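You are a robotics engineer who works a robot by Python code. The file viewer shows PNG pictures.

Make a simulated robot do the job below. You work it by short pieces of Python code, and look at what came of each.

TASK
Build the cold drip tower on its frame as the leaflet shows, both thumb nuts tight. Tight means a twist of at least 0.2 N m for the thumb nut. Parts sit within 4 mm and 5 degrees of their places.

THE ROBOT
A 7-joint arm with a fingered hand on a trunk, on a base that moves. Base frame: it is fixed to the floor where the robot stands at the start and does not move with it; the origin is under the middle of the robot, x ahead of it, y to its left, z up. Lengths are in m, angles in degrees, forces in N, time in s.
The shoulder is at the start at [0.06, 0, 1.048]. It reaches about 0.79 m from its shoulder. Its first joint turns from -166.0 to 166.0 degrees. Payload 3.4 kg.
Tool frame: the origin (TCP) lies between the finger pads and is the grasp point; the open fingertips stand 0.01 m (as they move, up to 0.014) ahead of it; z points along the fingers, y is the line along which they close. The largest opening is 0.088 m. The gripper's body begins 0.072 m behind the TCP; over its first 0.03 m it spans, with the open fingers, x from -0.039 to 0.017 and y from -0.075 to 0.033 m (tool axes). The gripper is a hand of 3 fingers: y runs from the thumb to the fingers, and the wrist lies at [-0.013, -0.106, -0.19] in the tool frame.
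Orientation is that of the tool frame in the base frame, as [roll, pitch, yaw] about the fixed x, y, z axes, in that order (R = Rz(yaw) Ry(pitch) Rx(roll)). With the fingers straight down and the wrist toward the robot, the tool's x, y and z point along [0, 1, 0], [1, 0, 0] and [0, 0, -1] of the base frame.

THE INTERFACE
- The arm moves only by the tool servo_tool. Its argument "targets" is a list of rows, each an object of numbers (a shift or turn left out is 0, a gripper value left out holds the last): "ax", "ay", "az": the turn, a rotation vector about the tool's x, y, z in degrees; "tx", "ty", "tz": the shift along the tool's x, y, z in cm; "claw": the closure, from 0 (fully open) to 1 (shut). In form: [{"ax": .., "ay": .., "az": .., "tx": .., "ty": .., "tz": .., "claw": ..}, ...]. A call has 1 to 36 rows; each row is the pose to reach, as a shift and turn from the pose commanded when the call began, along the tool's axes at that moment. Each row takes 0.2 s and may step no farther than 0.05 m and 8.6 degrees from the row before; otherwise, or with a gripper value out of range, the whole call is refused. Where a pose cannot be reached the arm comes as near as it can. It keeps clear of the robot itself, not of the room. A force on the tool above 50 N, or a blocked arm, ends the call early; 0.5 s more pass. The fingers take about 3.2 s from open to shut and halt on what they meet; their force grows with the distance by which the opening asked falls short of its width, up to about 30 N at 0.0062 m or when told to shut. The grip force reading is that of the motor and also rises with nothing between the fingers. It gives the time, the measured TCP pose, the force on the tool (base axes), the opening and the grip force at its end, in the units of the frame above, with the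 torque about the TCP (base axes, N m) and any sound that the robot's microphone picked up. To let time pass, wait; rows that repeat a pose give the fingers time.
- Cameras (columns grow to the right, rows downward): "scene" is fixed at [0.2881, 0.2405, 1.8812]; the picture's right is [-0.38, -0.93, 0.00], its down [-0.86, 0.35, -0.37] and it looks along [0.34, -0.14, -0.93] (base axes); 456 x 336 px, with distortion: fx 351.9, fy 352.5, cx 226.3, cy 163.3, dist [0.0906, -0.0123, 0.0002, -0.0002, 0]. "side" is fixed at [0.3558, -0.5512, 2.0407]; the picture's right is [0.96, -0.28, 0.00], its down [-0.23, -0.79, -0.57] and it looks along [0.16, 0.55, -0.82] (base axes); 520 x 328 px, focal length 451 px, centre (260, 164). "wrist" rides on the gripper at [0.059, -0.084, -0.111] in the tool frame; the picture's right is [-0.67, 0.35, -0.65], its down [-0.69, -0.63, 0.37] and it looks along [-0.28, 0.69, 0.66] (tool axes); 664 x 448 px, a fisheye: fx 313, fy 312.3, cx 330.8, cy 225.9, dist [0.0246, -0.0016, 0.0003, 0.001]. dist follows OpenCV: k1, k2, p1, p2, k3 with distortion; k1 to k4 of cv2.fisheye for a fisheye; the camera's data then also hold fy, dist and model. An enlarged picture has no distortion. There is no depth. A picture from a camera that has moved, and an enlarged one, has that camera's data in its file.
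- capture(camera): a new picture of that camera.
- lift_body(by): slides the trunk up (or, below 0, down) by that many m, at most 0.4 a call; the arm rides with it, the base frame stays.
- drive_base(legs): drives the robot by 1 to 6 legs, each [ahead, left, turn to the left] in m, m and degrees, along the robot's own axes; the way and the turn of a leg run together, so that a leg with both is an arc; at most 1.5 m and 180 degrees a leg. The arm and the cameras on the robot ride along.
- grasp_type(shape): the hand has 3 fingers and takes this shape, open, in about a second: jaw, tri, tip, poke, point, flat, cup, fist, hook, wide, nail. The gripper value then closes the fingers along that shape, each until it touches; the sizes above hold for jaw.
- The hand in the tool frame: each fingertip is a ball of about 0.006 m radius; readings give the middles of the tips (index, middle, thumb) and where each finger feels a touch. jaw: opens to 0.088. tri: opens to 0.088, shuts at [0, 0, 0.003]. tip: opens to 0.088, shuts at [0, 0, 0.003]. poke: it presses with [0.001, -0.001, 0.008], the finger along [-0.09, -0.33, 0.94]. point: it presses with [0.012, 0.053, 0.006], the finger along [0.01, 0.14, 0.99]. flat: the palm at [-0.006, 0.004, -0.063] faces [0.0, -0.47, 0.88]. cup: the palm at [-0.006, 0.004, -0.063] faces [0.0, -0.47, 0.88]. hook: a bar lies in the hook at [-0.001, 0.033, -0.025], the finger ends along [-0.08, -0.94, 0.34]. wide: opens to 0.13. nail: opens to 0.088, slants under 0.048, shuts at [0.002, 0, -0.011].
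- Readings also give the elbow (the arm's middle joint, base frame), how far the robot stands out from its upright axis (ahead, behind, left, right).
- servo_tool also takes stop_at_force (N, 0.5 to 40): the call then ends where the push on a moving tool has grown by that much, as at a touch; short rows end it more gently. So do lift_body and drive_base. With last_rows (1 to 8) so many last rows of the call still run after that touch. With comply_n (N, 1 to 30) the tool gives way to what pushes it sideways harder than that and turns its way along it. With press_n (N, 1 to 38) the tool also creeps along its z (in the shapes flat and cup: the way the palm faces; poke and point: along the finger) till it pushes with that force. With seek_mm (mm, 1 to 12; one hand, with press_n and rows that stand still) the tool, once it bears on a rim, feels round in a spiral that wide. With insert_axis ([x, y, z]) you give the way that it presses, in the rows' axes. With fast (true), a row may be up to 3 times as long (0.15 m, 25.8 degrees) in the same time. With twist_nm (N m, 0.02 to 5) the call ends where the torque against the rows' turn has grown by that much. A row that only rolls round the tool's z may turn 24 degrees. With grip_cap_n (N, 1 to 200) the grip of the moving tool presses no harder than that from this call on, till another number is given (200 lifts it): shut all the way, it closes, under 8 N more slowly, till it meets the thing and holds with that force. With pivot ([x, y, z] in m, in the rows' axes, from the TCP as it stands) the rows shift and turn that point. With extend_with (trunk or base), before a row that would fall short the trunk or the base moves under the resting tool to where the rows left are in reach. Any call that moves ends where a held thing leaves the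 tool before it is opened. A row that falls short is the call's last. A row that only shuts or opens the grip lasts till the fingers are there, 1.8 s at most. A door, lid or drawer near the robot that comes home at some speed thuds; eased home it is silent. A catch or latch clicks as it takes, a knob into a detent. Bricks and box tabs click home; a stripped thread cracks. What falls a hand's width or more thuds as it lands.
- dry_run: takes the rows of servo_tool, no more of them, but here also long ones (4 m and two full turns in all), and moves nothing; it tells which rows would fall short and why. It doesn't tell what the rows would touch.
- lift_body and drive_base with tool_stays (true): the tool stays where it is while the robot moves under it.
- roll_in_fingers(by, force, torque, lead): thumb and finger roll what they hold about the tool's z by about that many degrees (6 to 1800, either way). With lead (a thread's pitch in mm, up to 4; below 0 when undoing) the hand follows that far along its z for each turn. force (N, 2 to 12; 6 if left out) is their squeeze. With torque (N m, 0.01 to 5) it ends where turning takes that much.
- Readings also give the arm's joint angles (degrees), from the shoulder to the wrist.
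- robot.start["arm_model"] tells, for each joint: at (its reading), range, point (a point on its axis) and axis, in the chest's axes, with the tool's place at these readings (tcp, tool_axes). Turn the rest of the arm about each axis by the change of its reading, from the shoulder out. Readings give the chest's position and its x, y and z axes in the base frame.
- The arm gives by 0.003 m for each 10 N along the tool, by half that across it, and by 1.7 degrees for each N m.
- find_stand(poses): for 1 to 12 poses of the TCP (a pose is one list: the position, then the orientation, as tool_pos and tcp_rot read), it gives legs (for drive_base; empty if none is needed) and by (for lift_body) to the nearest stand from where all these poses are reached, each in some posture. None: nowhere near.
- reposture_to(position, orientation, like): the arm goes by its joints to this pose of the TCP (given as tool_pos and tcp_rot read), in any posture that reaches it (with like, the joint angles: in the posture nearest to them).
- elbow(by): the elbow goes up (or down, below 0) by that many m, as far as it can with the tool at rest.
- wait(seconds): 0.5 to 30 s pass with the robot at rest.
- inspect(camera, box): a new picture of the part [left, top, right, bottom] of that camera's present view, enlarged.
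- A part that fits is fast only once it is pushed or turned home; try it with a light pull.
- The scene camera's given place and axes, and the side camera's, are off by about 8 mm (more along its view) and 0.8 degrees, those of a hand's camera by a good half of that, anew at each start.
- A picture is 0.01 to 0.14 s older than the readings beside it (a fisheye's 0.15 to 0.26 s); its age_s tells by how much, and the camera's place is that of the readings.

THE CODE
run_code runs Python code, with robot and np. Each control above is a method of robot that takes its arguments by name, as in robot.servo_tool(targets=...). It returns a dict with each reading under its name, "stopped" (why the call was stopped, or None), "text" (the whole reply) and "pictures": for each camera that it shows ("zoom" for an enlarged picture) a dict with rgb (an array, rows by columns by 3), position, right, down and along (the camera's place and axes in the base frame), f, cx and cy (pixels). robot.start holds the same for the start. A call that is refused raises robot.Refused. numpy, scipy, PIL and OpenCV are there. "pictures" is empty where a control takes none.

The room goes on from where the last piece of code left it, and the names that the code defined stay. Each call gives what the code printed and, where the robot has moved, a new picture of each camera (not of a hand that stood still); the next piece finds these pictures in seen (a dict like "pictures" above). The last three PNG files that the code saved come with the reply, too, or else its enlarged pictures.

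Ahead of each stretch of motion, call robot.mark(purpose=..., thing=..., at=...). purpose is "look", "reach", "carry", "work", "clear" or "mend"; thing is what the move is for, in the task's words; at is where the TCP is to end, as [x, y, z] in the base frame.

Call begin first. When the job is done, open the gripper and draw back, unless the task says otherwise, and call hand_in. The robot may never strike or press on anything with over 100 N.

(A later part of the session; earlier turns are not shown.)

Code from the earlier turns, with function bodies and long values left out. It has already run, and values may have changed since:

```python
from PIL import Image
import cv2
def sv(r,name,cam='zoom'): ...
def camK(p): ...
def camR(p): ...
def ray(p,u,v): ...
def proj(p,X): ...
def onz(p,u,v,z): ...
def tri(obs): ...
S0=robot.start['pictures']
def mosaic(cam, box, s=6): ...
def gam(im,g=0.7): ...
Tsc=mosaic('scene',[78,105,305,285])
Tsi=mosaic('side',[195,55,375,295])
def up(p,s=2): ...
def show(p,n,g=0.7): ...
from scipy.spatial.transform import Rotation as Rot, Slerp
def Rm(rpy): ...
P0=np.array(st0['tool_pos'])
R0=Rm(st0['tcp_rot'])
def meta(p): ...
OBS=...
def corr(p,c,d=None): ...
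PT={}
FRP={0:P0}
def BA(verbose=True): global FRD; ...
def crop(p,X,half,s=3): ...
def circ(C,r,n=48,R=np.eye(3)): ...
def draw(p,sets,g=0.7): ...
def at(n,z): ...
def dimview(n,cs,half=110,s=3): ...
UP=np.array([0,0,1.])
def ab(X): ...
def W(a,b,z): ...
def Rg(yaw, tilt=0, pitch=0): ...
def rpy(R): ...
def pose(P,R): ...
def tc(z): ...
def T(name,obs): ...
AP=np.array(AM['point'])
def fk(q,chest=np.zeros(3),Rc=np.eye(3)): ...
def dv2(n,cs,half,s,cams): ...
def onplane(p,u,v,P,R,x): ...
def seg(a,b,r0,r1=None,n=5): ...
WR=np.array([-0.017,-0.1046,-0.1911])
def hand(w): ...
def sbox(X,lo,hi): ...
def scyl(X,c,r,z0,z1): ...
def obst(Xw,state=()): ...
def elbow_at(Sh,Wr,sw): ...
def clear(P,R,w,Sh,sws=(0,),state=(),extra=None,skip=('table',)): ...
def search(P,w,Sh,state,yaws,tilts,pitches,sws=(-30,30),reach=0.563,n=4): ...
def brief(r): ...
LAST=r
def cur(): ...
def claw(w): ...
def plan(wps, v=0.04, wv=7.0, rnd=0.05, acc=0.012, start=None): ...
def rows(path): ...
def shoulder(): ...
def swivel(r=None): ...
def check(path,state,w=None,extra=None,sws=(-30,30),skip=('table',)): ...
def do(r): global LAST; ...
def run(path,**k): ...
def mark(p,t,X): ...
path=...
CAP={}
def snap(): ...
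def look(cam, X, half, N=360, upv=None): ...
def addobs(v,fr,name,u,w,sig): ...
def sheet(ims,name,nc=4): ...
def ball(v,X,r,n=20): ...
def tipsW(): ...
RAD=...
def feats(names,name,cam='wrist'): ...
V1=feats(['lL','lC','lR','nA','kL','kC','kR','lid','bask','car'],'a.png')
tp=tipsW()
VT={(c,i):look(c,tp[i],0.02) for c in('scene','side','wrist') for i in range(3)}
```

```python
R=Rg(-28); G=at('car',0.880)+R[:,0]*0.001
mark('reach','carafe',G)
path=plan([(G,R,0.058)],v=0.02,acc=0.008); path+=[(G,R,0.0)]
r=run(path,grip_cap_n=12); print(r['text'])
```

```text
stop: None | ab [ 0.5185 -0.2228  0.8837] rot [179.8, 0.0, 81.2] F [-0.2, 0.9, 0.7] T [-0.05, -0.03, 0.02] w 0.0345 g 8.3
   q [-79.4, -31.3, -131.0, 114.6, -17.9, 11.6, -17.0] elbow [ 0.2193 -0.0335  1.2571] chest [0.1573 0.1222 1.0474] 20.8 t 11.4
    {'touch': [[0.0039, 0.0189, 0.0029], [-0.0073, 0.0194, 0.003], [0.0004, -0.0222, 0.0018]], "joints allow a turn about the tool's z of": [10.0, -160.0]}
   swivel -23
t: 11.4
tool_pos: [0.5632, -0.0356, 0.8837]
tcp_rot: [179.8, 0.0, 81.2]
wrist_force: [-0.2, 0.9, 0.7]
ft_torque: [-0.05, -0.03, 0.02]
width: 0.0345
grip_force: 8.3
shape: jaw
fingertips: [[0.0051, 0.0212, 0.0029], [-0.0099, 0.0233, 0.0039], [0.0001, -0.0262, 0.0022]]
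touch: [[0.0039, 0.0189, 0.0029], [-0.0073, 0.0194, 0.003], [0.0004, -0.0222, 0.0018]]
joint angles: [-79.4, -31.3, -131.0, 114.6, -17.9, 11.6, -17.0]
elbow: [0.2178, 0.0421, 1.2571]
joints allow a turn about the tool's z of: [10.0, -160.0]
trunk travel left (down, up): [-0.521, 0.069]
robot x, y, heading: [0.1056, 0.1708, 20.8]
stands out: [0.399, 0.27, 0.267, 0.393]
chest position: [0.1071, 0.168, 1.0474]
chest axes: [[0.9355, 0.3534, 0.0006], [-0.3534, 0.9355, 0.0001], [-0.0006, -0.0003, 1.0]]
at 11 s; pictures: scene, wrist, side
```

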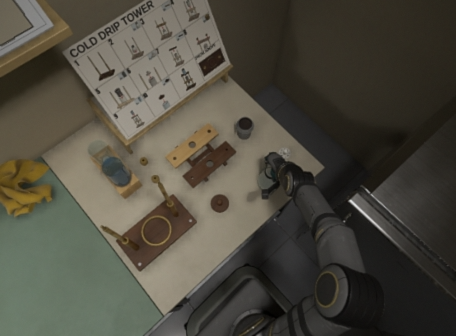

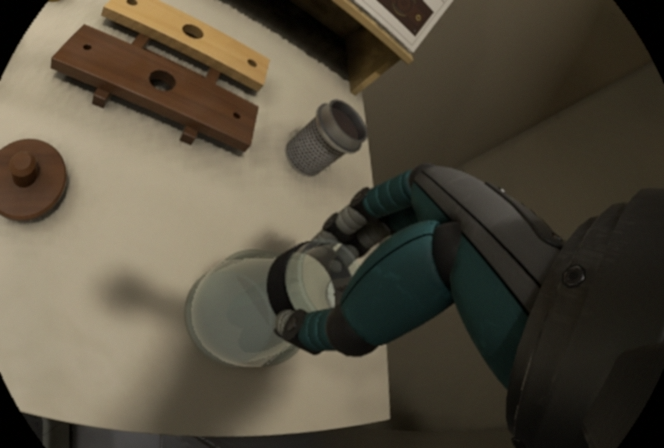

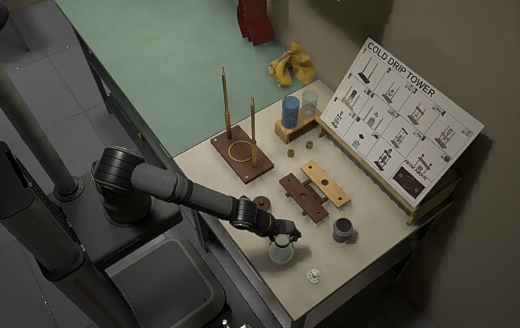

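```python
r=robot.capture(camera='wrist'); print(r['text'])
Wp0=S0['wrist']; MR=camR(corr(Wp0,'wrist',np.zeros(6)))@R0; MP=R0.T@(np.array(Wp0['position'])-P0); print(MR,MP)
def tool_from_cam():
    p=corr(CAP['wrist'],'wrist',np.zeros(6)); R=camR(p).T@MR; return np.array(p['position'])-R@MP,R
snap(); P,R=tool_from_cam(); print(ab(P),rpy(R))
tp=tipsW()
def views(X,half,sets,name='a.png',cams=('scene','side','wrist'),N=520,g=0.6):
    V={c:look(c,X,half,N) for c in cams}; sheet([draw(V[c],sets,g) for c in cams],name,len(cams)); return V
V=views(at('car',0.86),0.07,[circ(PT['car'],.021),circ(at('car',.78),.036),tp])
```

```text
taken
[[-0.6711  0.3503 -0.6534]
 [-0.685  -0.63    0.3658]
 [-0.2836  0.6931  0.6627]] [ 0.0574 -0.0853 -0.1118]
[ 0.5205 -0.2224  0.8816] [179.7753  -0.1512  81.3671]
at 11 s; pictures: a.png
```

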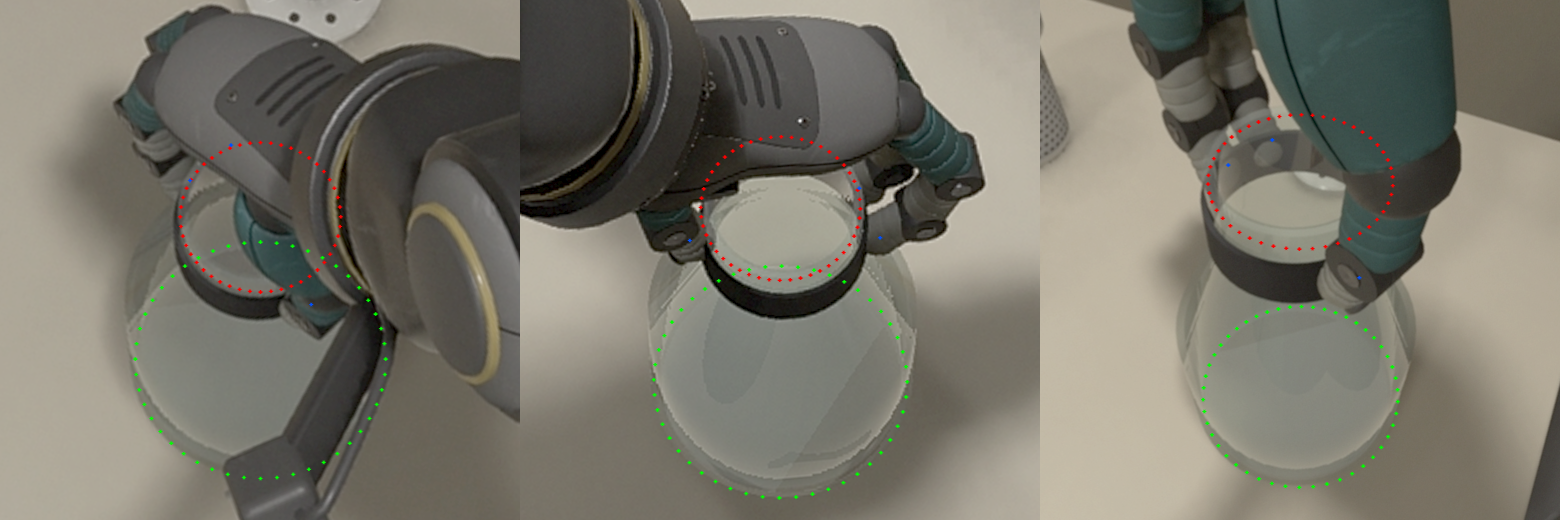

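```python
MP=np.array([0.0587,-0.0843,-0.111])
def tfc(p):
    p=corr(p,'wrist',np.zeros(6)); R=camR(p).T@MR; return np.array(p['position'])-R@MP,R
for p in(S0['wrist'],V1['lL']['raw'],seen['wrist'],LAST['pictures'].get('wrist',seen['wrist']),CAP['wrist']):
    P,R=tfc(p); print(P,ab(P),rpy(R))
print(LAST['pictures'].keys())
P,R=cur(); H=hand(0.04); X=P+R@np.array([0.02,-0.07,-0.12])
Vv={c:look(c,X,0.16,720) for c in('scene','side')}
sheet([draw(v,[np.vstack([ball(v,P+R@h[:3],h[3],16) for h in H[-6:]])],0.5) for v in Vv.values()],'a.png',2)
```

```text
[0.2132 0.3139 1.2334] [0.3063 0.224  1.2334] [179.9   0.2  90. ]
[ 0.5623 -0.0356  0.9238] [ 0.5177 -0.2225  0.9238] [179.7628   0.0819  81.8394]
[ 0.5638 -0.0357  0.8824] [ 0.519  -0.223   0.8824] [179.7753  -0.1512  81.3671]
[ 0.5638 -0.0357  0.8824] [ 0.519  -0.223   0.8824] [179.7753  -0.1512  81.3671]
[ 0.5638 -0.0357  0.8824] [ 0.519  -0.223   0.8824] [179.7753  -0.1512  81.3671]
dict_keys([])
at 11 s; pictures: a.png
```

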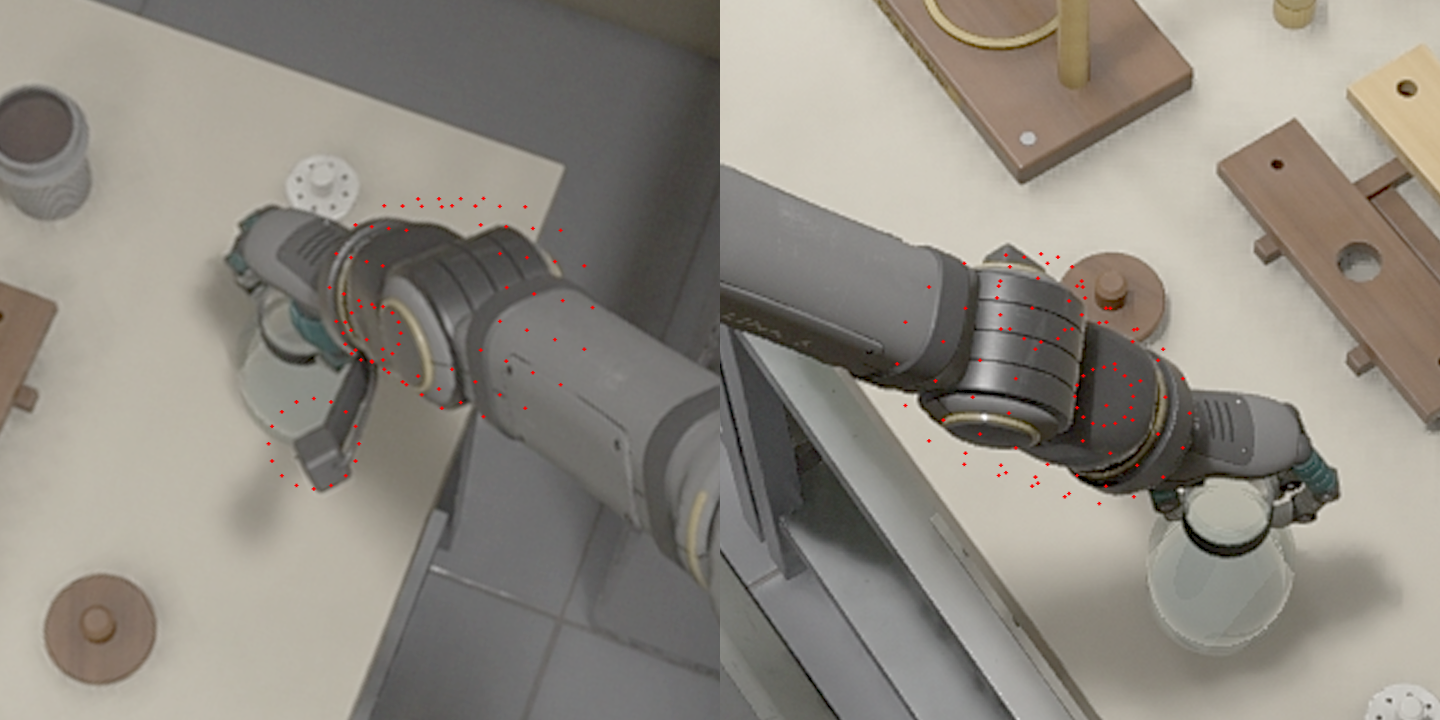

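```python
V2=feats(['lC','lR','kL','kC','kR','lid','bask','car'],'a.png')
```

```text
at 11 s; pictures: a.png
```

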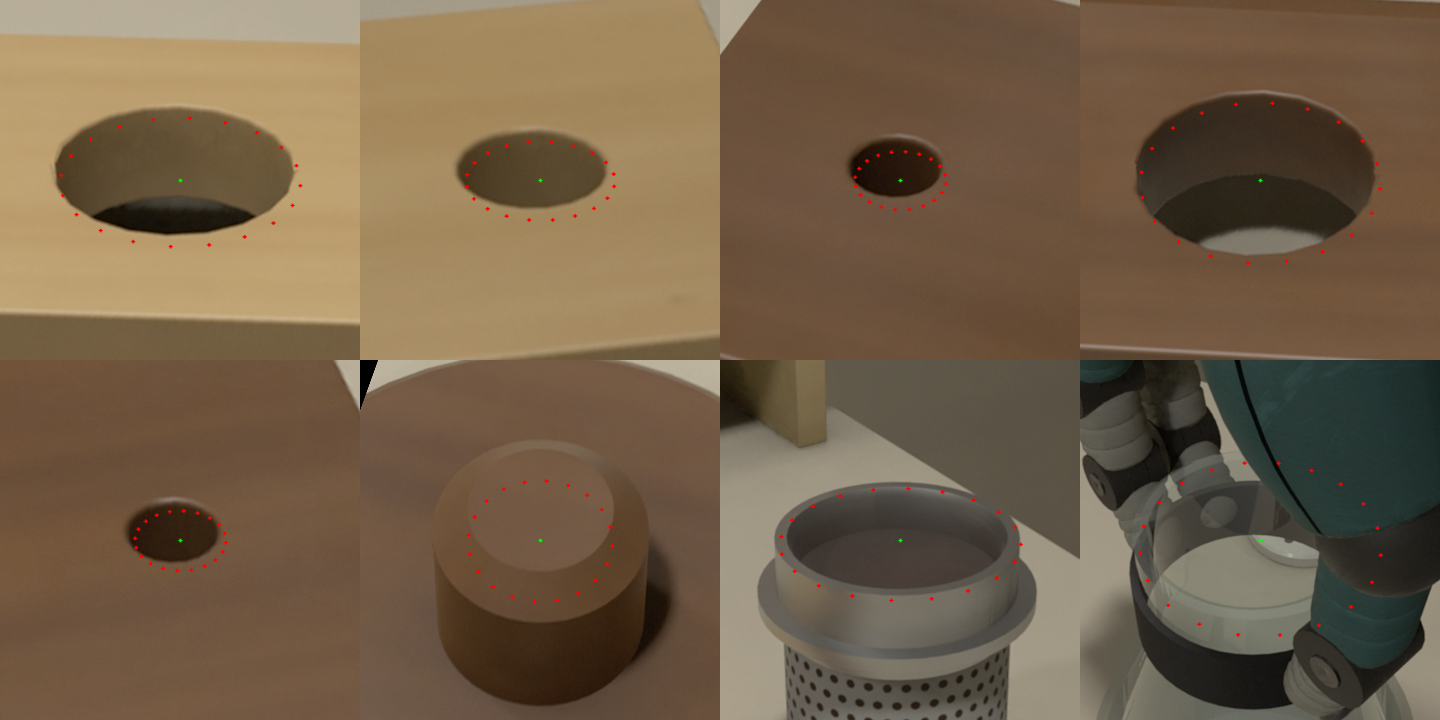

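```python
FRP[2]=cur()[0]
for n,(u,v,s) in {'lC':(174,170,1.5),'lR':(532,169,1.5),'kL':(896,167.5,1.5),'kC':(1256,172,1.5),'kR':(173.5,531.5,1.5),'bask':(897,533,2)}.items(): addobs(V2[n],2,n,u%360,v%360,s)
MRS=[MR]; POSE=None
def updpose():
    global POSE,MR
    snap(); P=np.array(LAST['tool_pos']); R=Rm(LAST['tcp_rot'])
    MRS.append(camR(corr(CAP['wrist'],'wrist',np.zeros(6)))@R); MR=Rot.from_matrix(np.array(MRS)).mean().as_matrix()
    P2,R2=tfc(CAP['wrist']); POSE=((P+P2)/2,Rot.from_matrix(np.array([R,R2])).mean().as_matrix())
def cur(): return POSE[0].copy(),POSE[1].copy()
def do(r):
    global LAST
    LAST=r; brief(r); updpose(); print('   swivel',round(swivel()),'est',ab(POSE[0]),np.round(rpy(POSE[1]),2)); return r
def run(path,**k):
    r=do(robot.servo_tool(targets=rows(path),**k)); print('   err mm',np.round(ab(POSE[0]-path[-1][0])*1000,1),'deg',np.round(ab(Rot.from_matrix(POSE[1]@path[-1][1].T).as_rotvec(degrees=True)),2)); return r
updpose()
P,R=cur(); hc=R.T@(at('car',0.780)-P); print(hc)
R1=Rg(0); ex=seg(hc+[0,0,-.037],hc+[0,0,-.09],.0375,.022,3)
G=tc(0.7994+0.012)-R1@hc
path=plan([(P+0.065*UP,R),(W(0.535,-0.02,0.948),Rg(-12)),(W(0.555,0.148,0.945),R1),(G+0.025*UP,R1),(G,R1)],v=0.035,rnd=0.05)
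if check(path,('nocar',),extra=ex,skip=('table','base'))>0.005:
    mark('carry','carafe',G-0.012*UP); run(path)
    P,R=cur(); V=views(tc(0.82),0.07,[circ(P+R@hc,.036),circ(PT['ring'],.044)])
```

```text
[-0.0012 -0.0024  0.1031]
18 rows; min clearance row 16 [('lowR', 0.029), ('lowL', 0.029), ('postR', 0.032)] reach 0.245 0.374 | every row is in reach

stop: None | ab [0.6301 0.1514 0.9162] rot [-179.9, -0.3, 109.8] F [0.3, 0.0, -0.5] T [0.0, 0.0, -0.01] w 0.0335 g 11.9
   q [-14.9, 6.8, -14.1, 128.6, 3.8, 7.9, -1.0] elbow [0.2842 0.1332 1.3014] chest [0.1578 0.1228 1.0464] 20.8 t 15.6
    {'touch': [[0.0021, 0.0189, 0.0032], [-0.008, 0.0189, 0.003], [0.0005, -0.0218, 0.0028]], "joints allow a turn about the tool's z of": [0.0, 0.0]}
   swivel 2 est [0.63   0.1509 0.9165] [-179.97   -0.24  109.73]
   err mm [-2.2  1.8  2. ] deg [0.24 0.03 0.1 ]
at 16 s; pictures: scene, wrist, side, a.png
```

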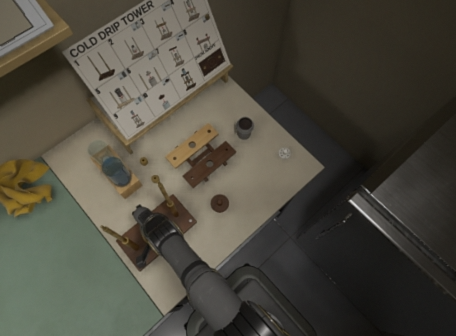

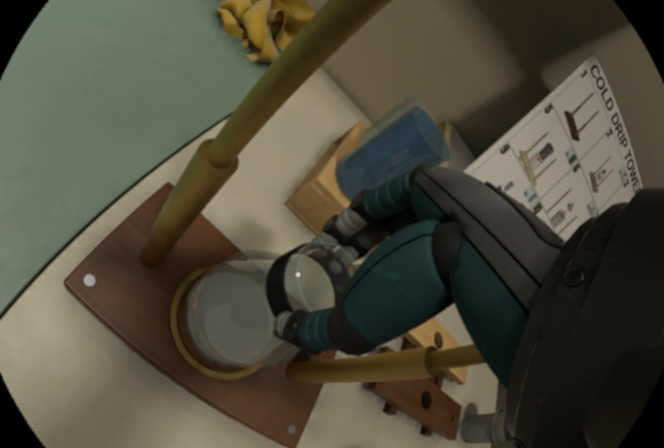

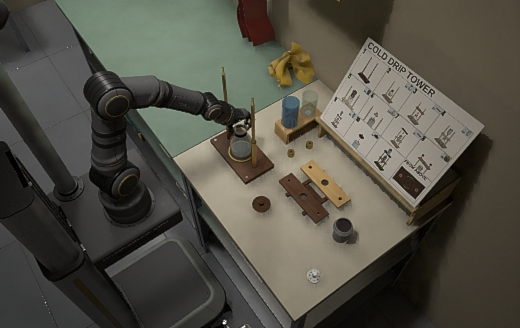

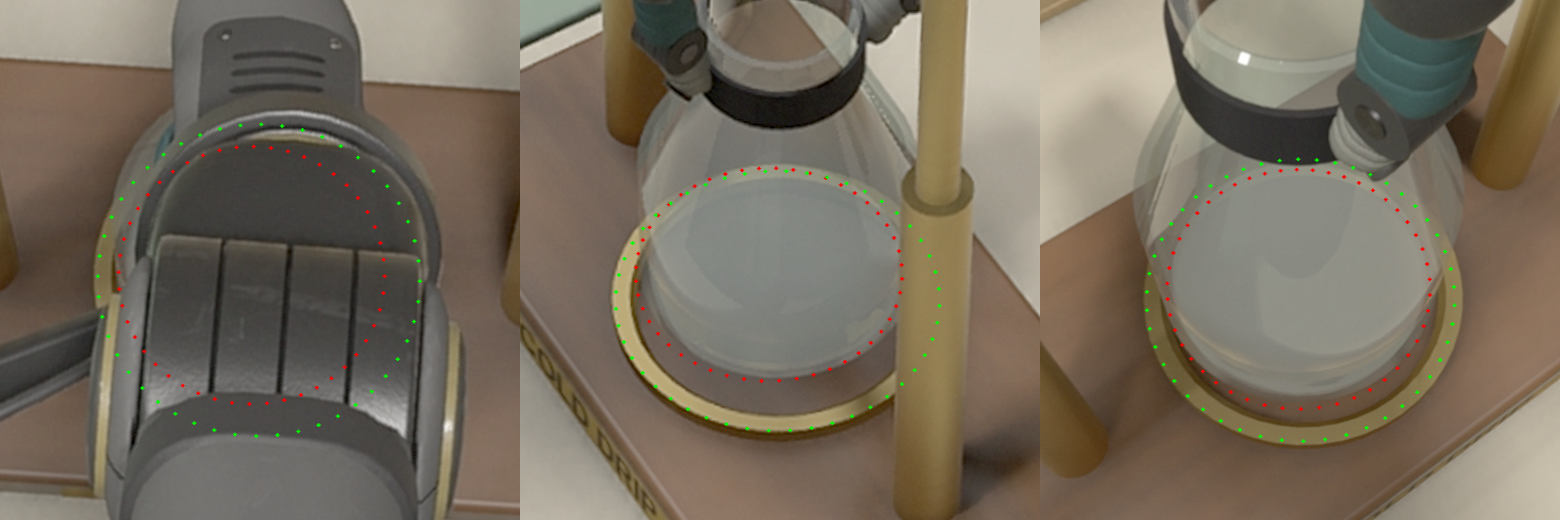

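```python
FRP[3]=cur()[0]; V3=feats(['dL','dR','pLm','pRm','kC','lC','blue','clear'],'b.png')
P,R=cur(); G=P+W(0,-0.0008,-0.017)
mark('carry','carafe',G)
run(plan([(G,R)],v=0.003,acc=0.003),stop_at_force=3)
P,R=cur(); V=views(tc(0.83),0.07,[circ(tc(0.7994),.036),circ(PT['ring'],.044),circ(tc(0.9125),.021)])
```

```text
stop: stopped in row 6: the force on the tool changed by as much as was asked; the commanded pose now lies on the row's line, as far along as the tool got | ab [0.6309 0.1495 0.9023] rot [-179.9, -0.3, 109.7] F [0.7, -0.2, -1.4] T [0.0, 0.01, 0.01] w 0.0336 g 12.0
   q [-12.3, 8.7, -11.6, 129.1, 6.4, 5.4, -3.5] elbow [0.2895 0.1342 1.2999] chest [0.1578 0.1228 1.0464] 20.8 t 17.5
    {'touch': [[0.0035, 0.019, 0.0035], [-0.0085, 0.0191, 0.0025], [-0.0004, -0.0222, 0.0027]], "joints allow a turn about the tool's z of": [0.0, 0.0], 'stopped in row 6': "the force on the tool changed by as much as was asked; the commanded pose now lies on the row's line, as far along as the tool got"}
   swivel 2 est [0.6307 0.1503 0.9026] [-179.95   -0.3   109.69]
   err mm [0.7 0.2 3.2] deg [ 0.07  0.01 -0.04]
at 17 s; pictures: scene, wrist, side, b.png, a.png
```

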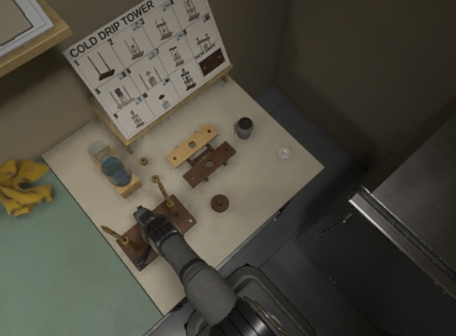

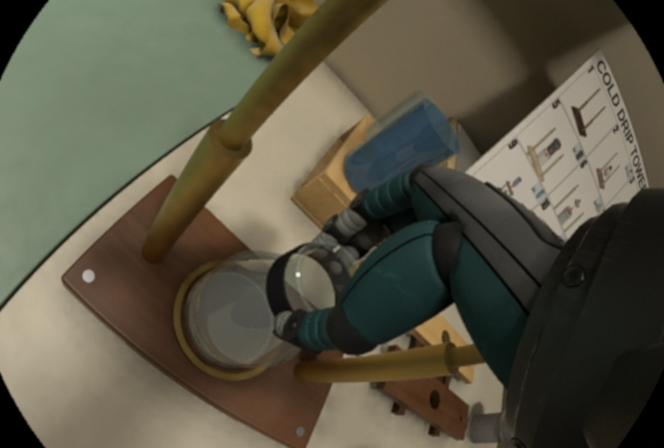

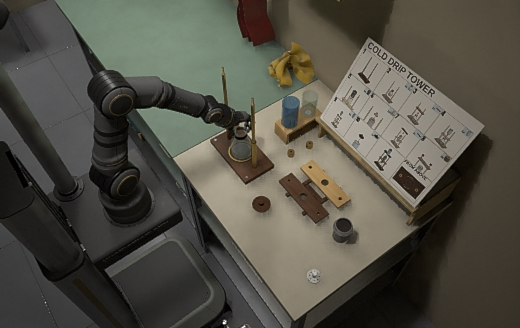

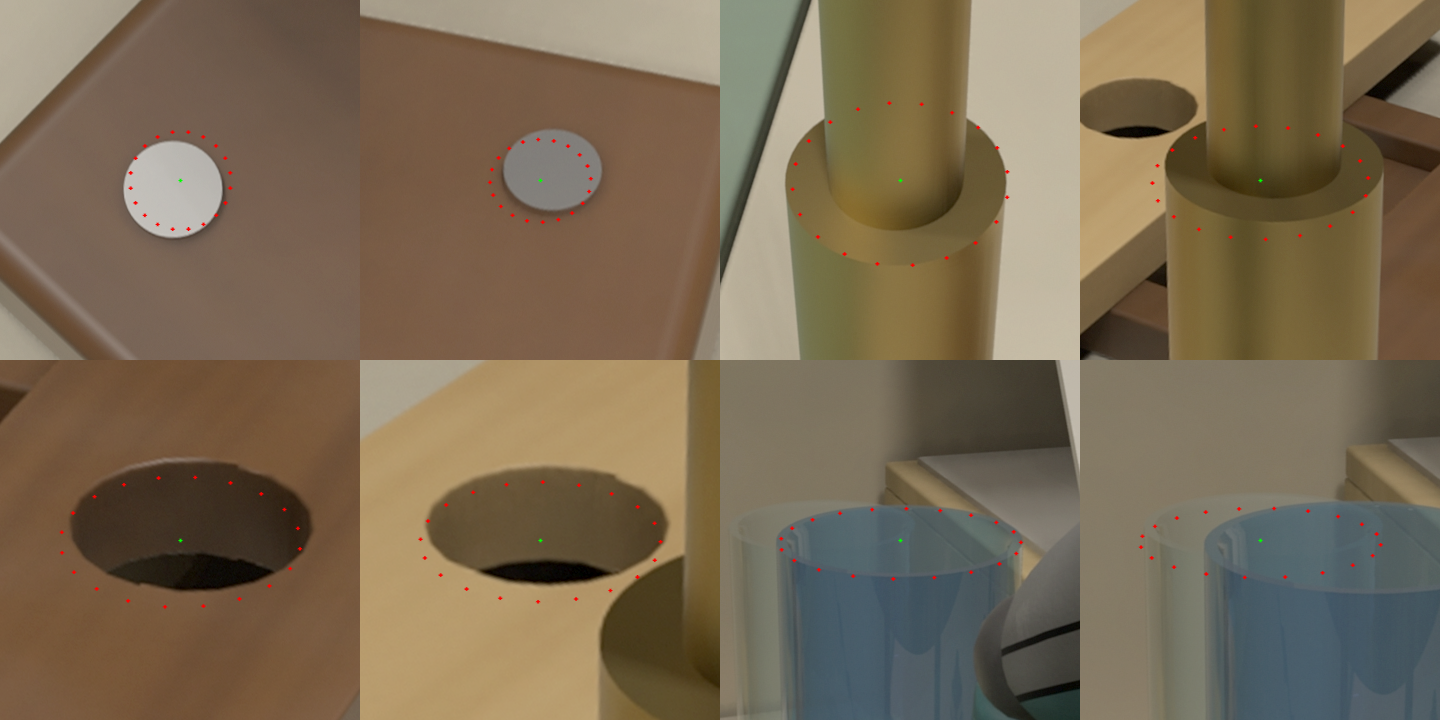

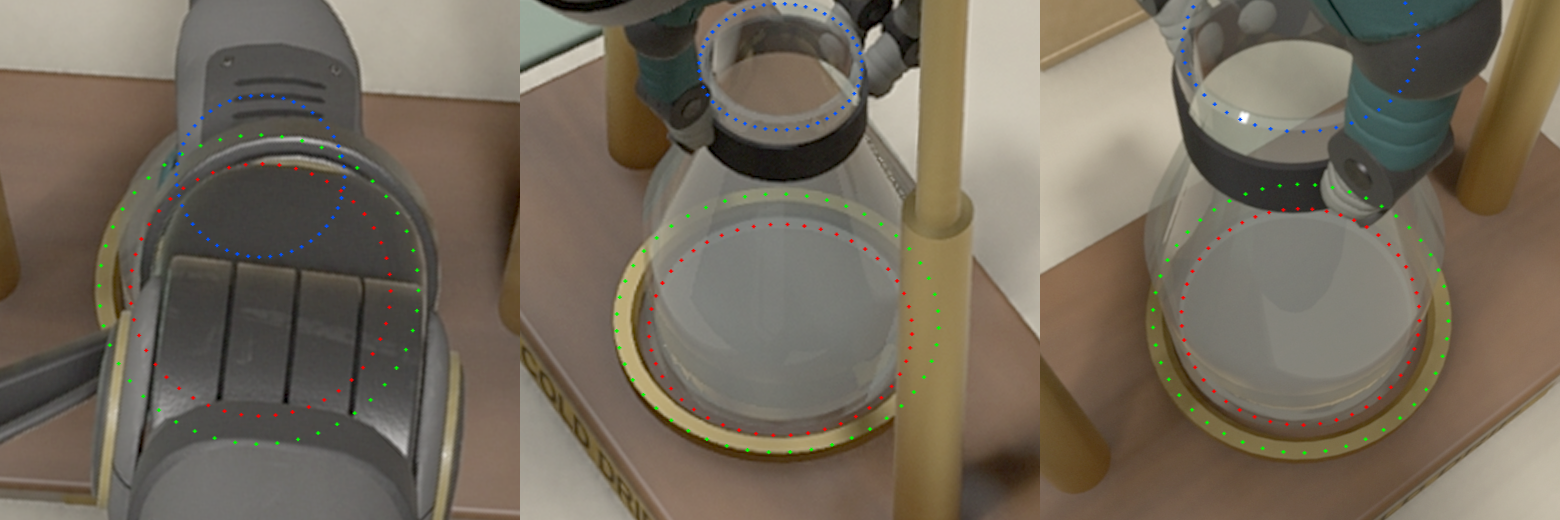

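```python
for n,(u,v,s) in {'dL':(173,189,2),'dR':(552.5,170,2),'pLm':(896,179.5,2),'pRm':(1274.5,164,2),'kC':(191,524.5,2),'lC':(547,525,2),'blue':(898,540,2),'clear':(1260,531,3)}.items(): addobs(V3[n],3,n,u%360,v%360,s)
BA(['pLt','pRt','lC','lL','lR','clear','blue','nA'])
sc=corr(Tsc,'scene'); si=corr(Tsi,'side')
T('crossbar',[(sc,703,354),(si,661,787)]); T('crossbar2',[(sc,685,333),(si,683,776)]); T('rail',[(sc,768,458),(si,541,836)])
P,R=cur()
mark('clear','carafe',P+0.04*UP)
path=[(P,R,0.062)]+plan([(P+0.045*UP,R)],v=0.025)
run(path)
P,R=cur(); R1=Rg(0); GL=PT['lC']+R1[:,0]*0.001-0.003*UP
path=plan([(W(0.555,0.148,0.975),R1),(W(0.555,0.02,0.97),R1),(W(0.66,-0.116,0.91),R1,0.068),(GL+0.06*UP,R1,0.068),(GL+0.022*UP,R1,0.068)],v=0.04,rnd=0.05)
if check(path,('nocar',))>0.005:
    mark('reach','light shelf',GL); run(path)
    tp=tipsW(); V=views(PT['lC'],0.07,[circ(PT['lC'],.0125),tp])
    V=views(tc(0.85),0.08,[circ(tc(0.7994),.036),circ(PT['ring'],.044),circ(tc(0.9125),.021)],'b.png',('scene','side'))
    FRP[4]=cur()[0]; V4=feats(['lL','lC','lR','kL','kC','kR'],'c.png')
```

```text
blue [0.7283 0.395  0.9439] [1.3 0.8 1. ]
clear [0.8072 0.4235 0.9227] [1.5 1.  1.3]
lC [0.7713 0.1515 0.8029] [0.8 0.6 0.8]
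lL [0.7464 0.2222 0.8029] [0.8 0.6 0.8]
lR [0.7964 0.081  0.8029] [0.8 0.6 0.8]
nA [0.7064 0.3039 0.7993] [0.8 0.7 0.9]
pLt [0.5178 0.4211 1.1296] [0.7 0.6 0.8]
pRt [0.568  0.2796 1.1296] [0.6 0.5 0.8]
scene [ 3.1 -0.3 -7.7] [ 0.54 -0.52  0.42]
side [-3.   2.5 -1.4] [-0.09  0.29  0.02]
wrist [ 2.8 -0.6 -0.7] [-0.   -0.11 -0.05]
rms 0.49404818629350156 [('wrist', None, 'tip', np.float64(1.5)), ('wrist', None, 'tip', np.float64(1.4)), ('side', 1, 'tip', np.float64(1.4)), ('side', None, 'kL', np.float64(1.3)), ('scene', None, 'lid', np.float64(1.0)), ('scene', None, 'lR', np.float64(0.9))]
crossbar [ 0.7235 -0.0824  0.7866] [0.7091 0.1655 0.7866] [0.0005 0.0005]
crossbar2 [ 0.7396 -0.0831  0.7847] [0.7245 0.1702 0.7847] [0.0004 0.0004]
rail [ 0.6517 -0.0693  0.7881] [0.6371 0.1536 0.7881] [0.0005 0.0005]
stop: None | ab [0.6317 0.1504 0.9485] rot [180.0, -0.3, 109.8] F [-0.2, 0.6, 1.3] T [-0.01, 0.01, -0.01] w 0.0628 g 0.0
   q [-18.0, 2.3, -16.9, 126.6, -1.7, 14.2, 4.0] elbow [0.2611 0.1289 1.3079] chest [0.1577 0.1228 1.0464] 20.8 t 19.8
    {"joints allow a turn about the tool's z of": [0.0, 0.0]}
   swivel 1 est [0.6309 0.1509 0.9485] [179.96  -0.34 109.73]
   err mm [0.2 0.6 0.9] deg [ 0.03 -0.09  0.04]
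17 rows; min clearance row 4 [('postR', 0.014), ('lowR', 0.038), ('postL', 0.12)] reach 0.262 0.522 | every row is in reach

stop: None | ab [ 0.7777 -0.1175  0.8249] rot [-179.7, 0.0, 109.6] F [-0.5, -0.6, 1.3] T [0.01, -0.02, -0.01] w 0.0684 g 0.0
   q [-125.4, -68.3, -133.9, 63.8, -37.1, 29.5, -15.7] elbow [ 0.3859 -0.0649  1.1213] chest [0.1581 0.1222 1.0468] 20.8 t 23.8
    {"joints allow a turn about the tool's z of": [10.0, -30.0]}
   swivel -43 est [ 0.7772 -0.1181  0.8245] [-179.65    0.05  109.63]
   err mm [-0.2 -2.6  2.5] deg [-0.05  0.35 -0.  ]
at 24 s; pictures: scene, wrist, side, a.png, b.png, c.png
```

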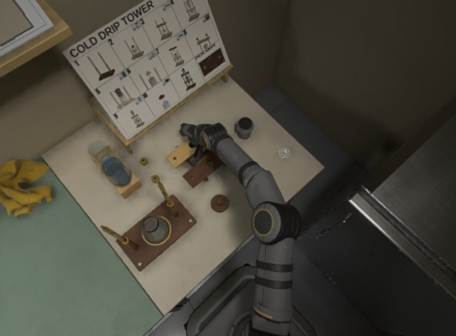

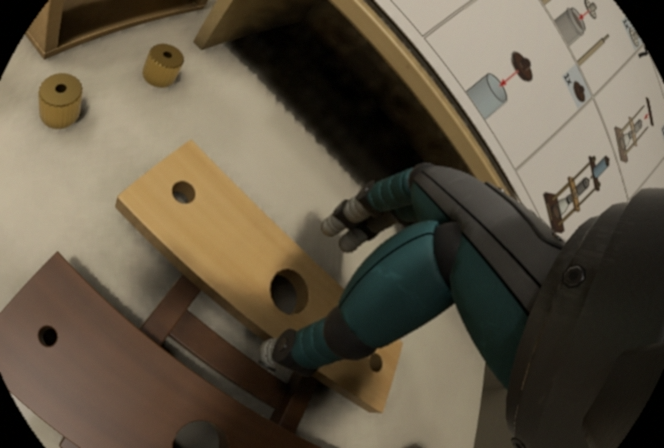

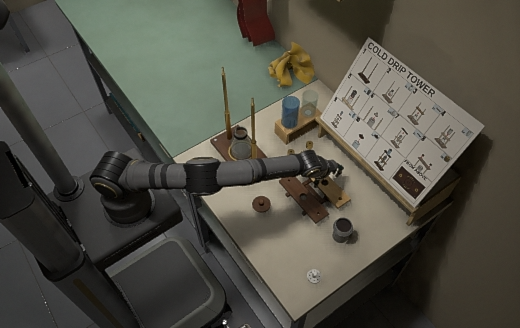

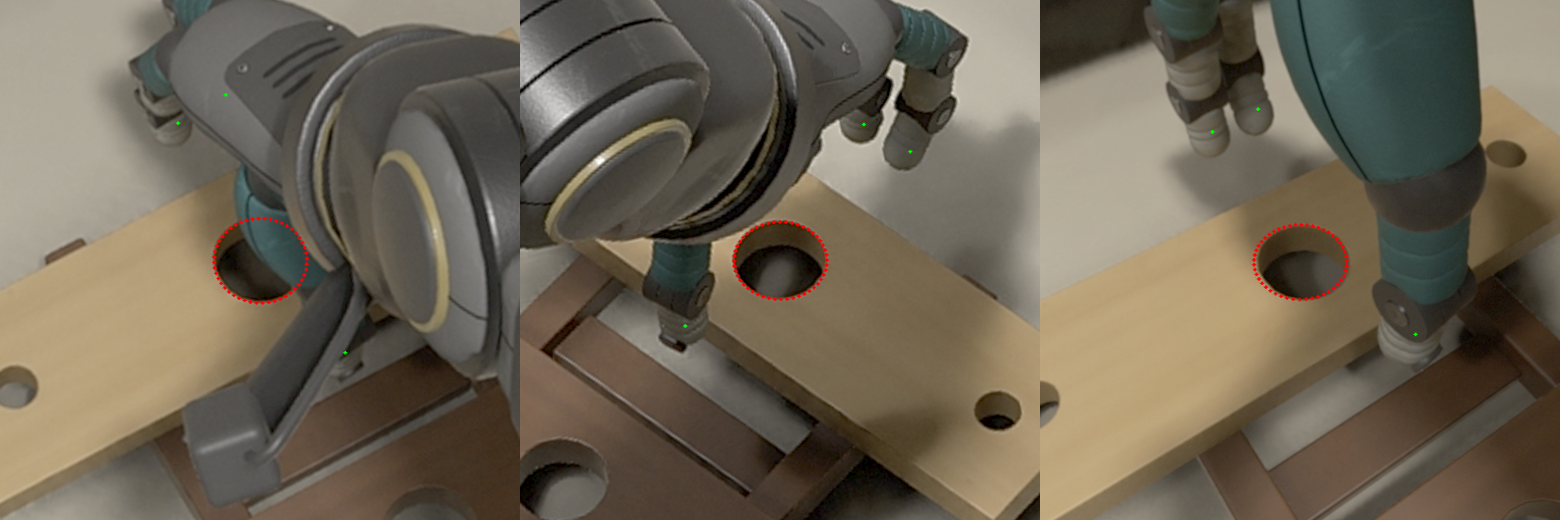

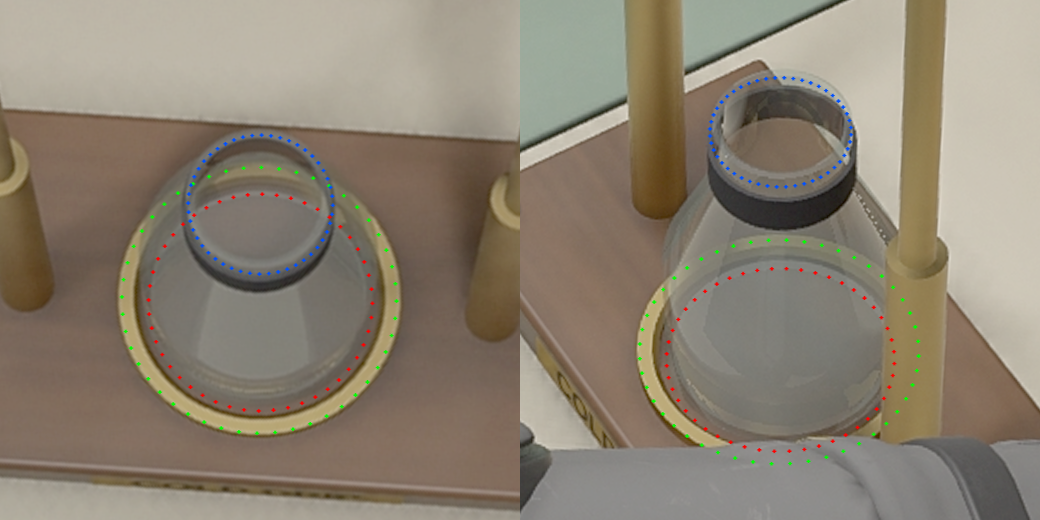

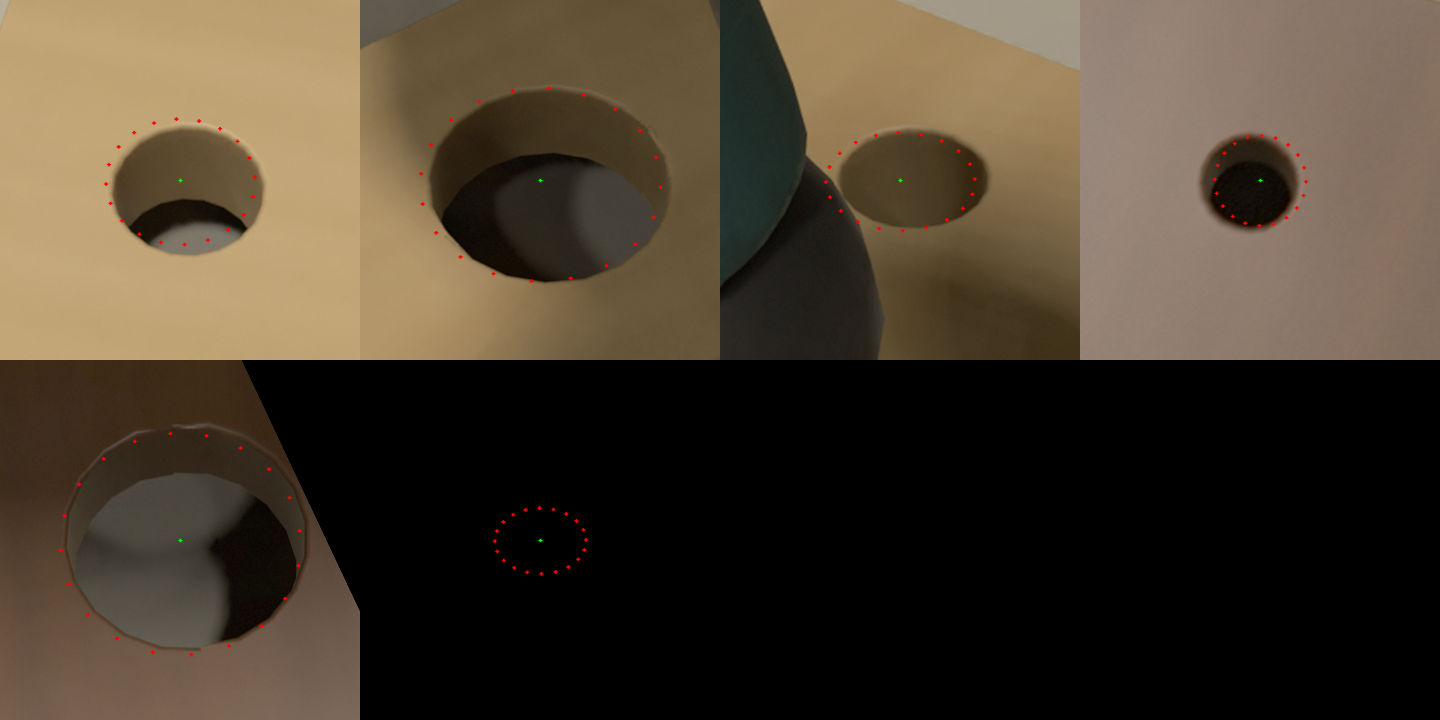

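```python
for n,(u,v,s) in {'lL':(188.5,190.5,2),'lC':(550,184,2),'lR':(914.5,178.5,2),'kL':(1250,184,3),'kC':(186.5,537,3)}.items(): addobs(V4[n],4,n,u%360,v%360,s)
BA(['pLt','pRt','lC','lL','lR'])
def usefr(fr):
    global POSE
    P,R=tfc(CAP['wrist']); d=FRD[fr]; Pn=P+d[:3]+np.cross(d[3:],P-FRP[fr]); Rn=Rot.from_rotvec(d[3:]).as_matrix()@R
    print('vision pose',ab(Pn),np.round(rpy(Rn),2),'vs est',np.round(ab(Pn-POSE[0])*1000,1)); POSE=(Pn,Rn)
usefr(4)
def yawof(l,r_): d=ab(PT[l]-PT[r_]); return np.degrees(np.arctan2(-d[0],d[1]))
print(yawof('lL','lR'),yawof('pLt','pRt'),np.linalg.norm(PT['lL']-PT['lR']),np.linalg.norm(PT['pLt']-PT['pRt']))
R1=Rg(yawof('lL','lR')); GL=PT['lC']+R1[:,0]*0.001-0.0033*UP
mark('reach','light shelf',GL)
r=run(plan([(GL,R1,0.064)],v=0.012,acc=0.006)+[(GL,R1,0.0)],grip_cap_n=16); print(r['fingertips'])
tp=tipsW(); V=views(PT['lC'],0.06,[circ(PT['lC'],.0125),tp])
FRP[5]=cur()[0]; V5=feats(['lL','lC','lR','kL','kC','nA','nB'],'c.png')
```

```text
lC [0.7712 0.151  0.8028] [0.7 0.5 0.7]
lL [0.7463 0.2216 0.8029] [0.7 0.5 0.7]
lR [0.7961 0.0805 0.8029] [0.7 0.5 0.8]
pLt [0.518  0.4208 1.1295] [0.6 0.5 0.8]
pRt [0.5681 0.2794 1.1295] [0.6 0.5 0.8]
scene [ 2.8 -0.3 -7.2] [ 0.54 -0.56  0.38]
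side [-3.6  2.1 -1.1] [-0.06  0.26 -0.02]
wrist [ 2.8 -0.7 -0.5] [ 0.03 -0.1  -0.06]
rms 0.5118611643738287 [('wrist', None, 'tip', np.float64(1.5)), ('side', None, 'kL', np.float64(1.4)), ('wrist', None, 'tip', np.float64(1.4)), ('side', 1, 'tip', np.float64(1.2)), ('scene', None, 'lid', np.float64(1.0)), ('scene', None, 'lR', np.float64(0.9))]
vision pose [ 0.777  -0.1183  0.8241] [-179.6     0.08  109.7 ] vs est [-0.1 -0.2 -0.4]
-0.1924364679984735 -0.11190416609775107 0.1496692297749481 0.1500224066865532
stop: None | ab [ 0.7779 -0.1159  0.7978] rot [179.6, -0.1, 109.3] F [0.1, 0.6, -1.0] T [0.03, -0.02, 0.02] w 0.0482 g 16.0
   q [-125.8, -70.8, -135.3, 64.2, -38.3, 25.9, -14.9] elbow [ 0.3867 -0.0635  1.1101] chest [0.1581 0.1222 1.0468] 20.8 t 26.3
    {'touch': [[0.0049, 0.0256, 0.0029], [-0.0085, 0.0267, 0.004], [0.0004, -0.028, 0.0029]], "joints allow a turn about the tool's z of": [10.0, -30.0]}
   swivel -42 est [ 0.7775 -0.1159  0.7969] [179.68  -0.07 109.36]
   err mm [ 0.4 -0.1 -2.6] deg [ 0.07 -0.32 -0.08]
[[0.0046, 0.0292, 0.0032], [-0.0091, 0.0307, 0.0029], [0.0002, -0.0318, 0.0032]]
at 26 s; pictures: scene, wrist, side, a.png, c.png
```

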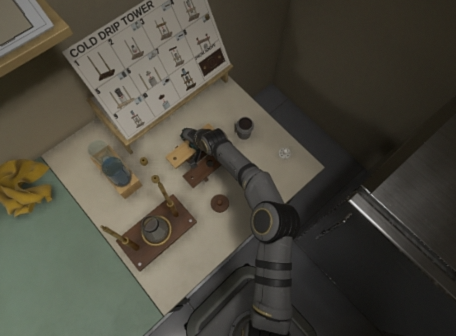

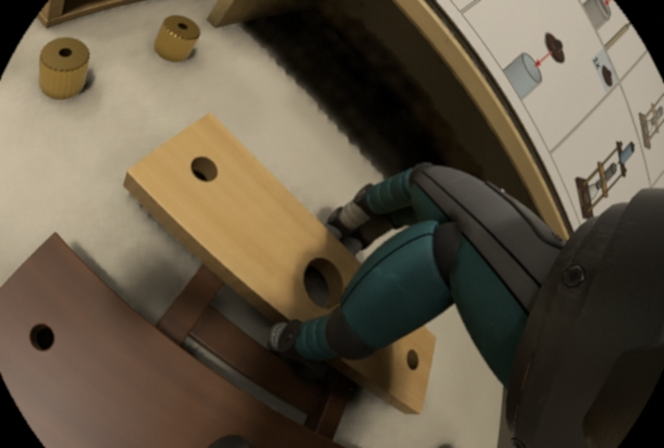

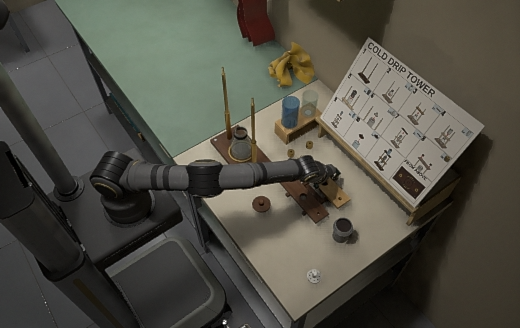

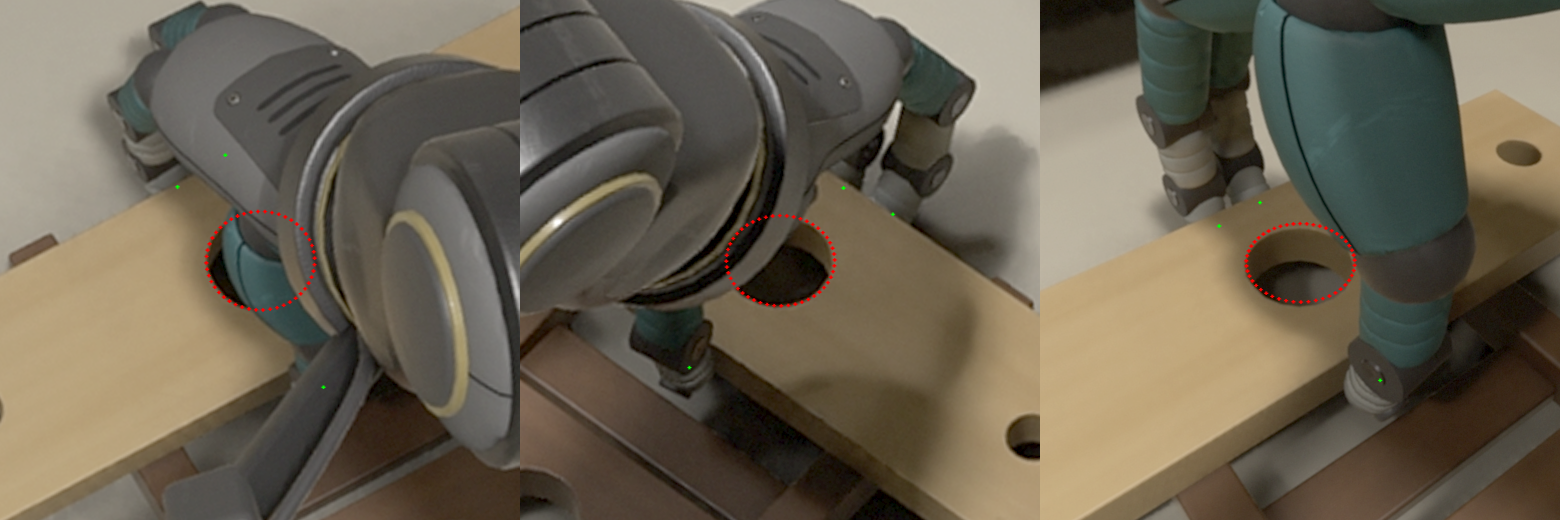

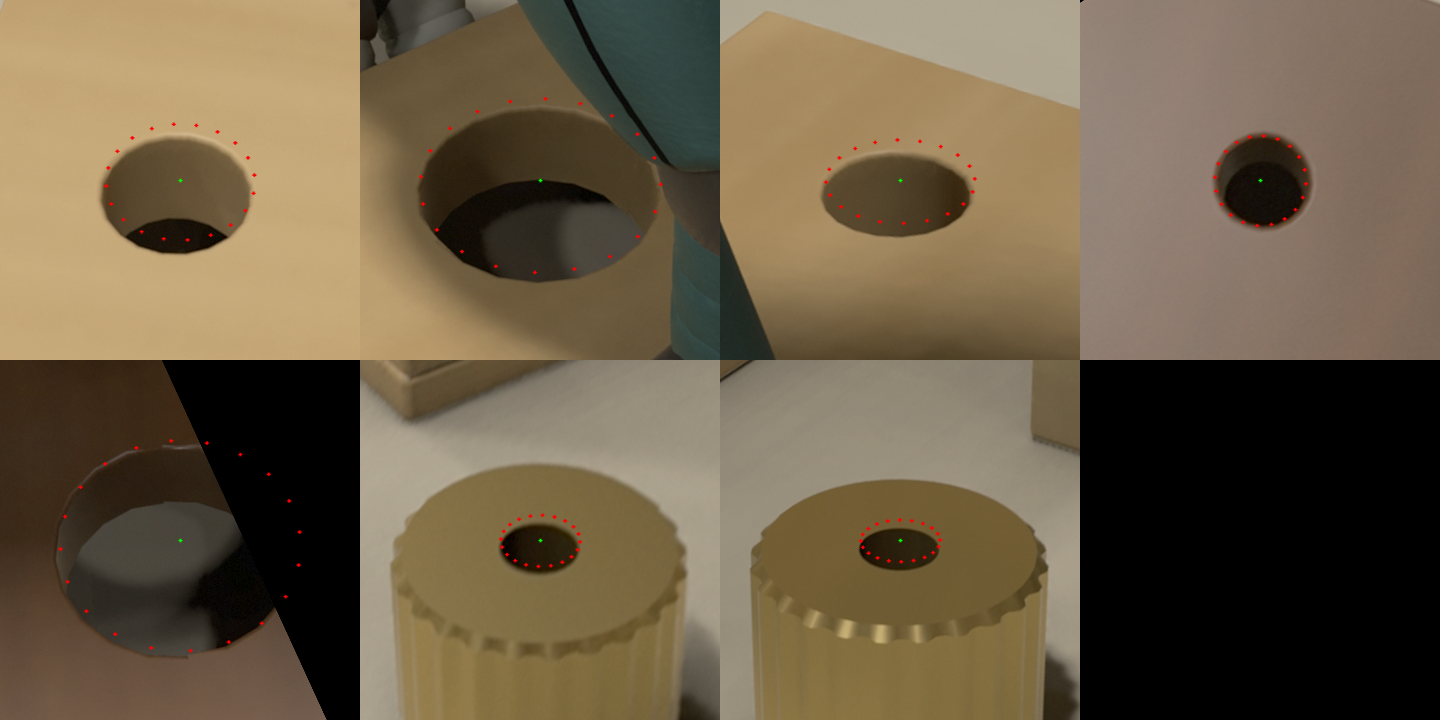

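```python
for n,(u,v,s) in {'kL':(1262.5,181.5,3),'nA':(539.5,548.5,2),'nB':(899,549,2)}.items(): addobs(V5[n],5,n,u%360,v%360,s)
for n,(u,v,s) in {'lL':(176,195,4),'lC':(539,192,4),'lR':(896.5,195,4)}.items(): addobs(V5[n],5,n,u%360,v%360,s)
BA(['pLt','pRt','nA','nB']); usefr(5)
P,R=cur(); HB={n:R.T@(PT[n]-P) for n in('lL','lC','lR')}; print(HB)
R1=Rg(yawof('pLt','pRt')); G=tc(PT['pLt'][2]+0.012+0.008)-R1@HB['lC']
ex=np.vstack([seg(HB['lC']+[-.089,y,.006],HB['lC']+[.089,y,.006],.006,n=30) for y in(-.02,-.01,0,.01,.02)])
path=plan([(P+0.06*UP,R1),(W(0.70,-0.07,1.10),R1),(W(0.66,-0.04,1.18),R1),(G+0.03*UP,R1),(G,R1)],v=0.04,rnd=0.04,acc=0.008)
if check(path,('nocar',),extra=ex)>0.005:
    mark('carry','light shelf',tc(PT['pLm'][2]+0.007)); run(path)
def holeviews(names,name='a.png',half=0.025,N=480):
    P,R=cur(); V={}; ims=[]
    for n,pn in zip(names,('pLt','pRt')):
        X=P+R@HB[n]
        for c in('scene','side','wrist'):
            V[n,c]=look(c,X,half,N); ims.append(draw(V[n,c],[circ(X,RAD[n],20),[X],circ(PT[pn],.002,10)]))
    sheet(ims,name,3); return V
VH=holeviews(('lL','lR'))
```

```text
nA [0.7065 0.3036 0.7988] [0.6 0.5 0.8]
nB [0.7796 0.3195 0.7988] [0.7 0.6 0.8]
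pLt [0.518  0.4209 1.1294] [0.6 0.5 0.8]
pRt [0.5681 0.2795 1.1294] [0.6 0.5 0.8]
scene [ 2.7 -0.6 -7.3] [ 0.56 -0.56  0.4 ]
side [-3.3  1.9 -1.4] [-0.05  0.28 -0.03]
wrist [ 2.9 -0.8 -0.5] [ 0.05 -0.07 -0.03]
rms 0.5294524259068116 [('wrist', 5, 'lL', np.float64(1.5)), ('wrist', None, 'tip', np.float64(1.5)), ('side', None, 'kL', np.float64(1.4)), ('wrist', None, 'tip', np.float64(1.3)), ('side', 1, 'tip', np.float64(1.2)), ('scene', None, 'lid', np.float64(1.0))]
vision pose [ 0.7771 -0.1161  0.7969] [179.77  -0.02 109.41] vs est [-0.4 -0.2 -0. ]
{'lL': array([ 0.0742, -0.    , -0.0055]), 'lC': array([-0.0007,  0.    , -0.0056]), 'lR': array([-0.0755,  0.0002, -0.0056])}
20 rows; min clearance row 19 [('postL', 0.008), ('postR', 0.008), ('lowL', 0.203)] reach 0.42 0.522 | every row is in reach

stop: None | ab [0.6293 0.1495 1.1429] rot [179.9, -0.2, 109.5] F [-0.4, -0.5, -0.7] T [-0.01, 0.01, 0.02] w 0.0463 g 16.2
   q [-58.4, -14.3, -48.0, 100.8, -19.8, 52.9, 15.8] elbow [0.2169 0.073  1.305 ] chest [0.1577 0.1227 1.0464] 20.8 t 31.0
    {'touch': [[0.0039, 0.0265, 0.003], [-0.0089, 0.0269, 0.0033], [0.0007, -0.0284, 0.0032]], "joints allow a turn about the tool's z of": [110.0, -110.0]}
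   swivel -15 est [0.6291 0.1493 1.1426] [179.91  -0.13 109.57]
   err mm [-0.1  1.2 -1.2] deg [ 0.13 -0.09  0.05]
at 31 s; pictures: scene, wrist, side, a.png
```

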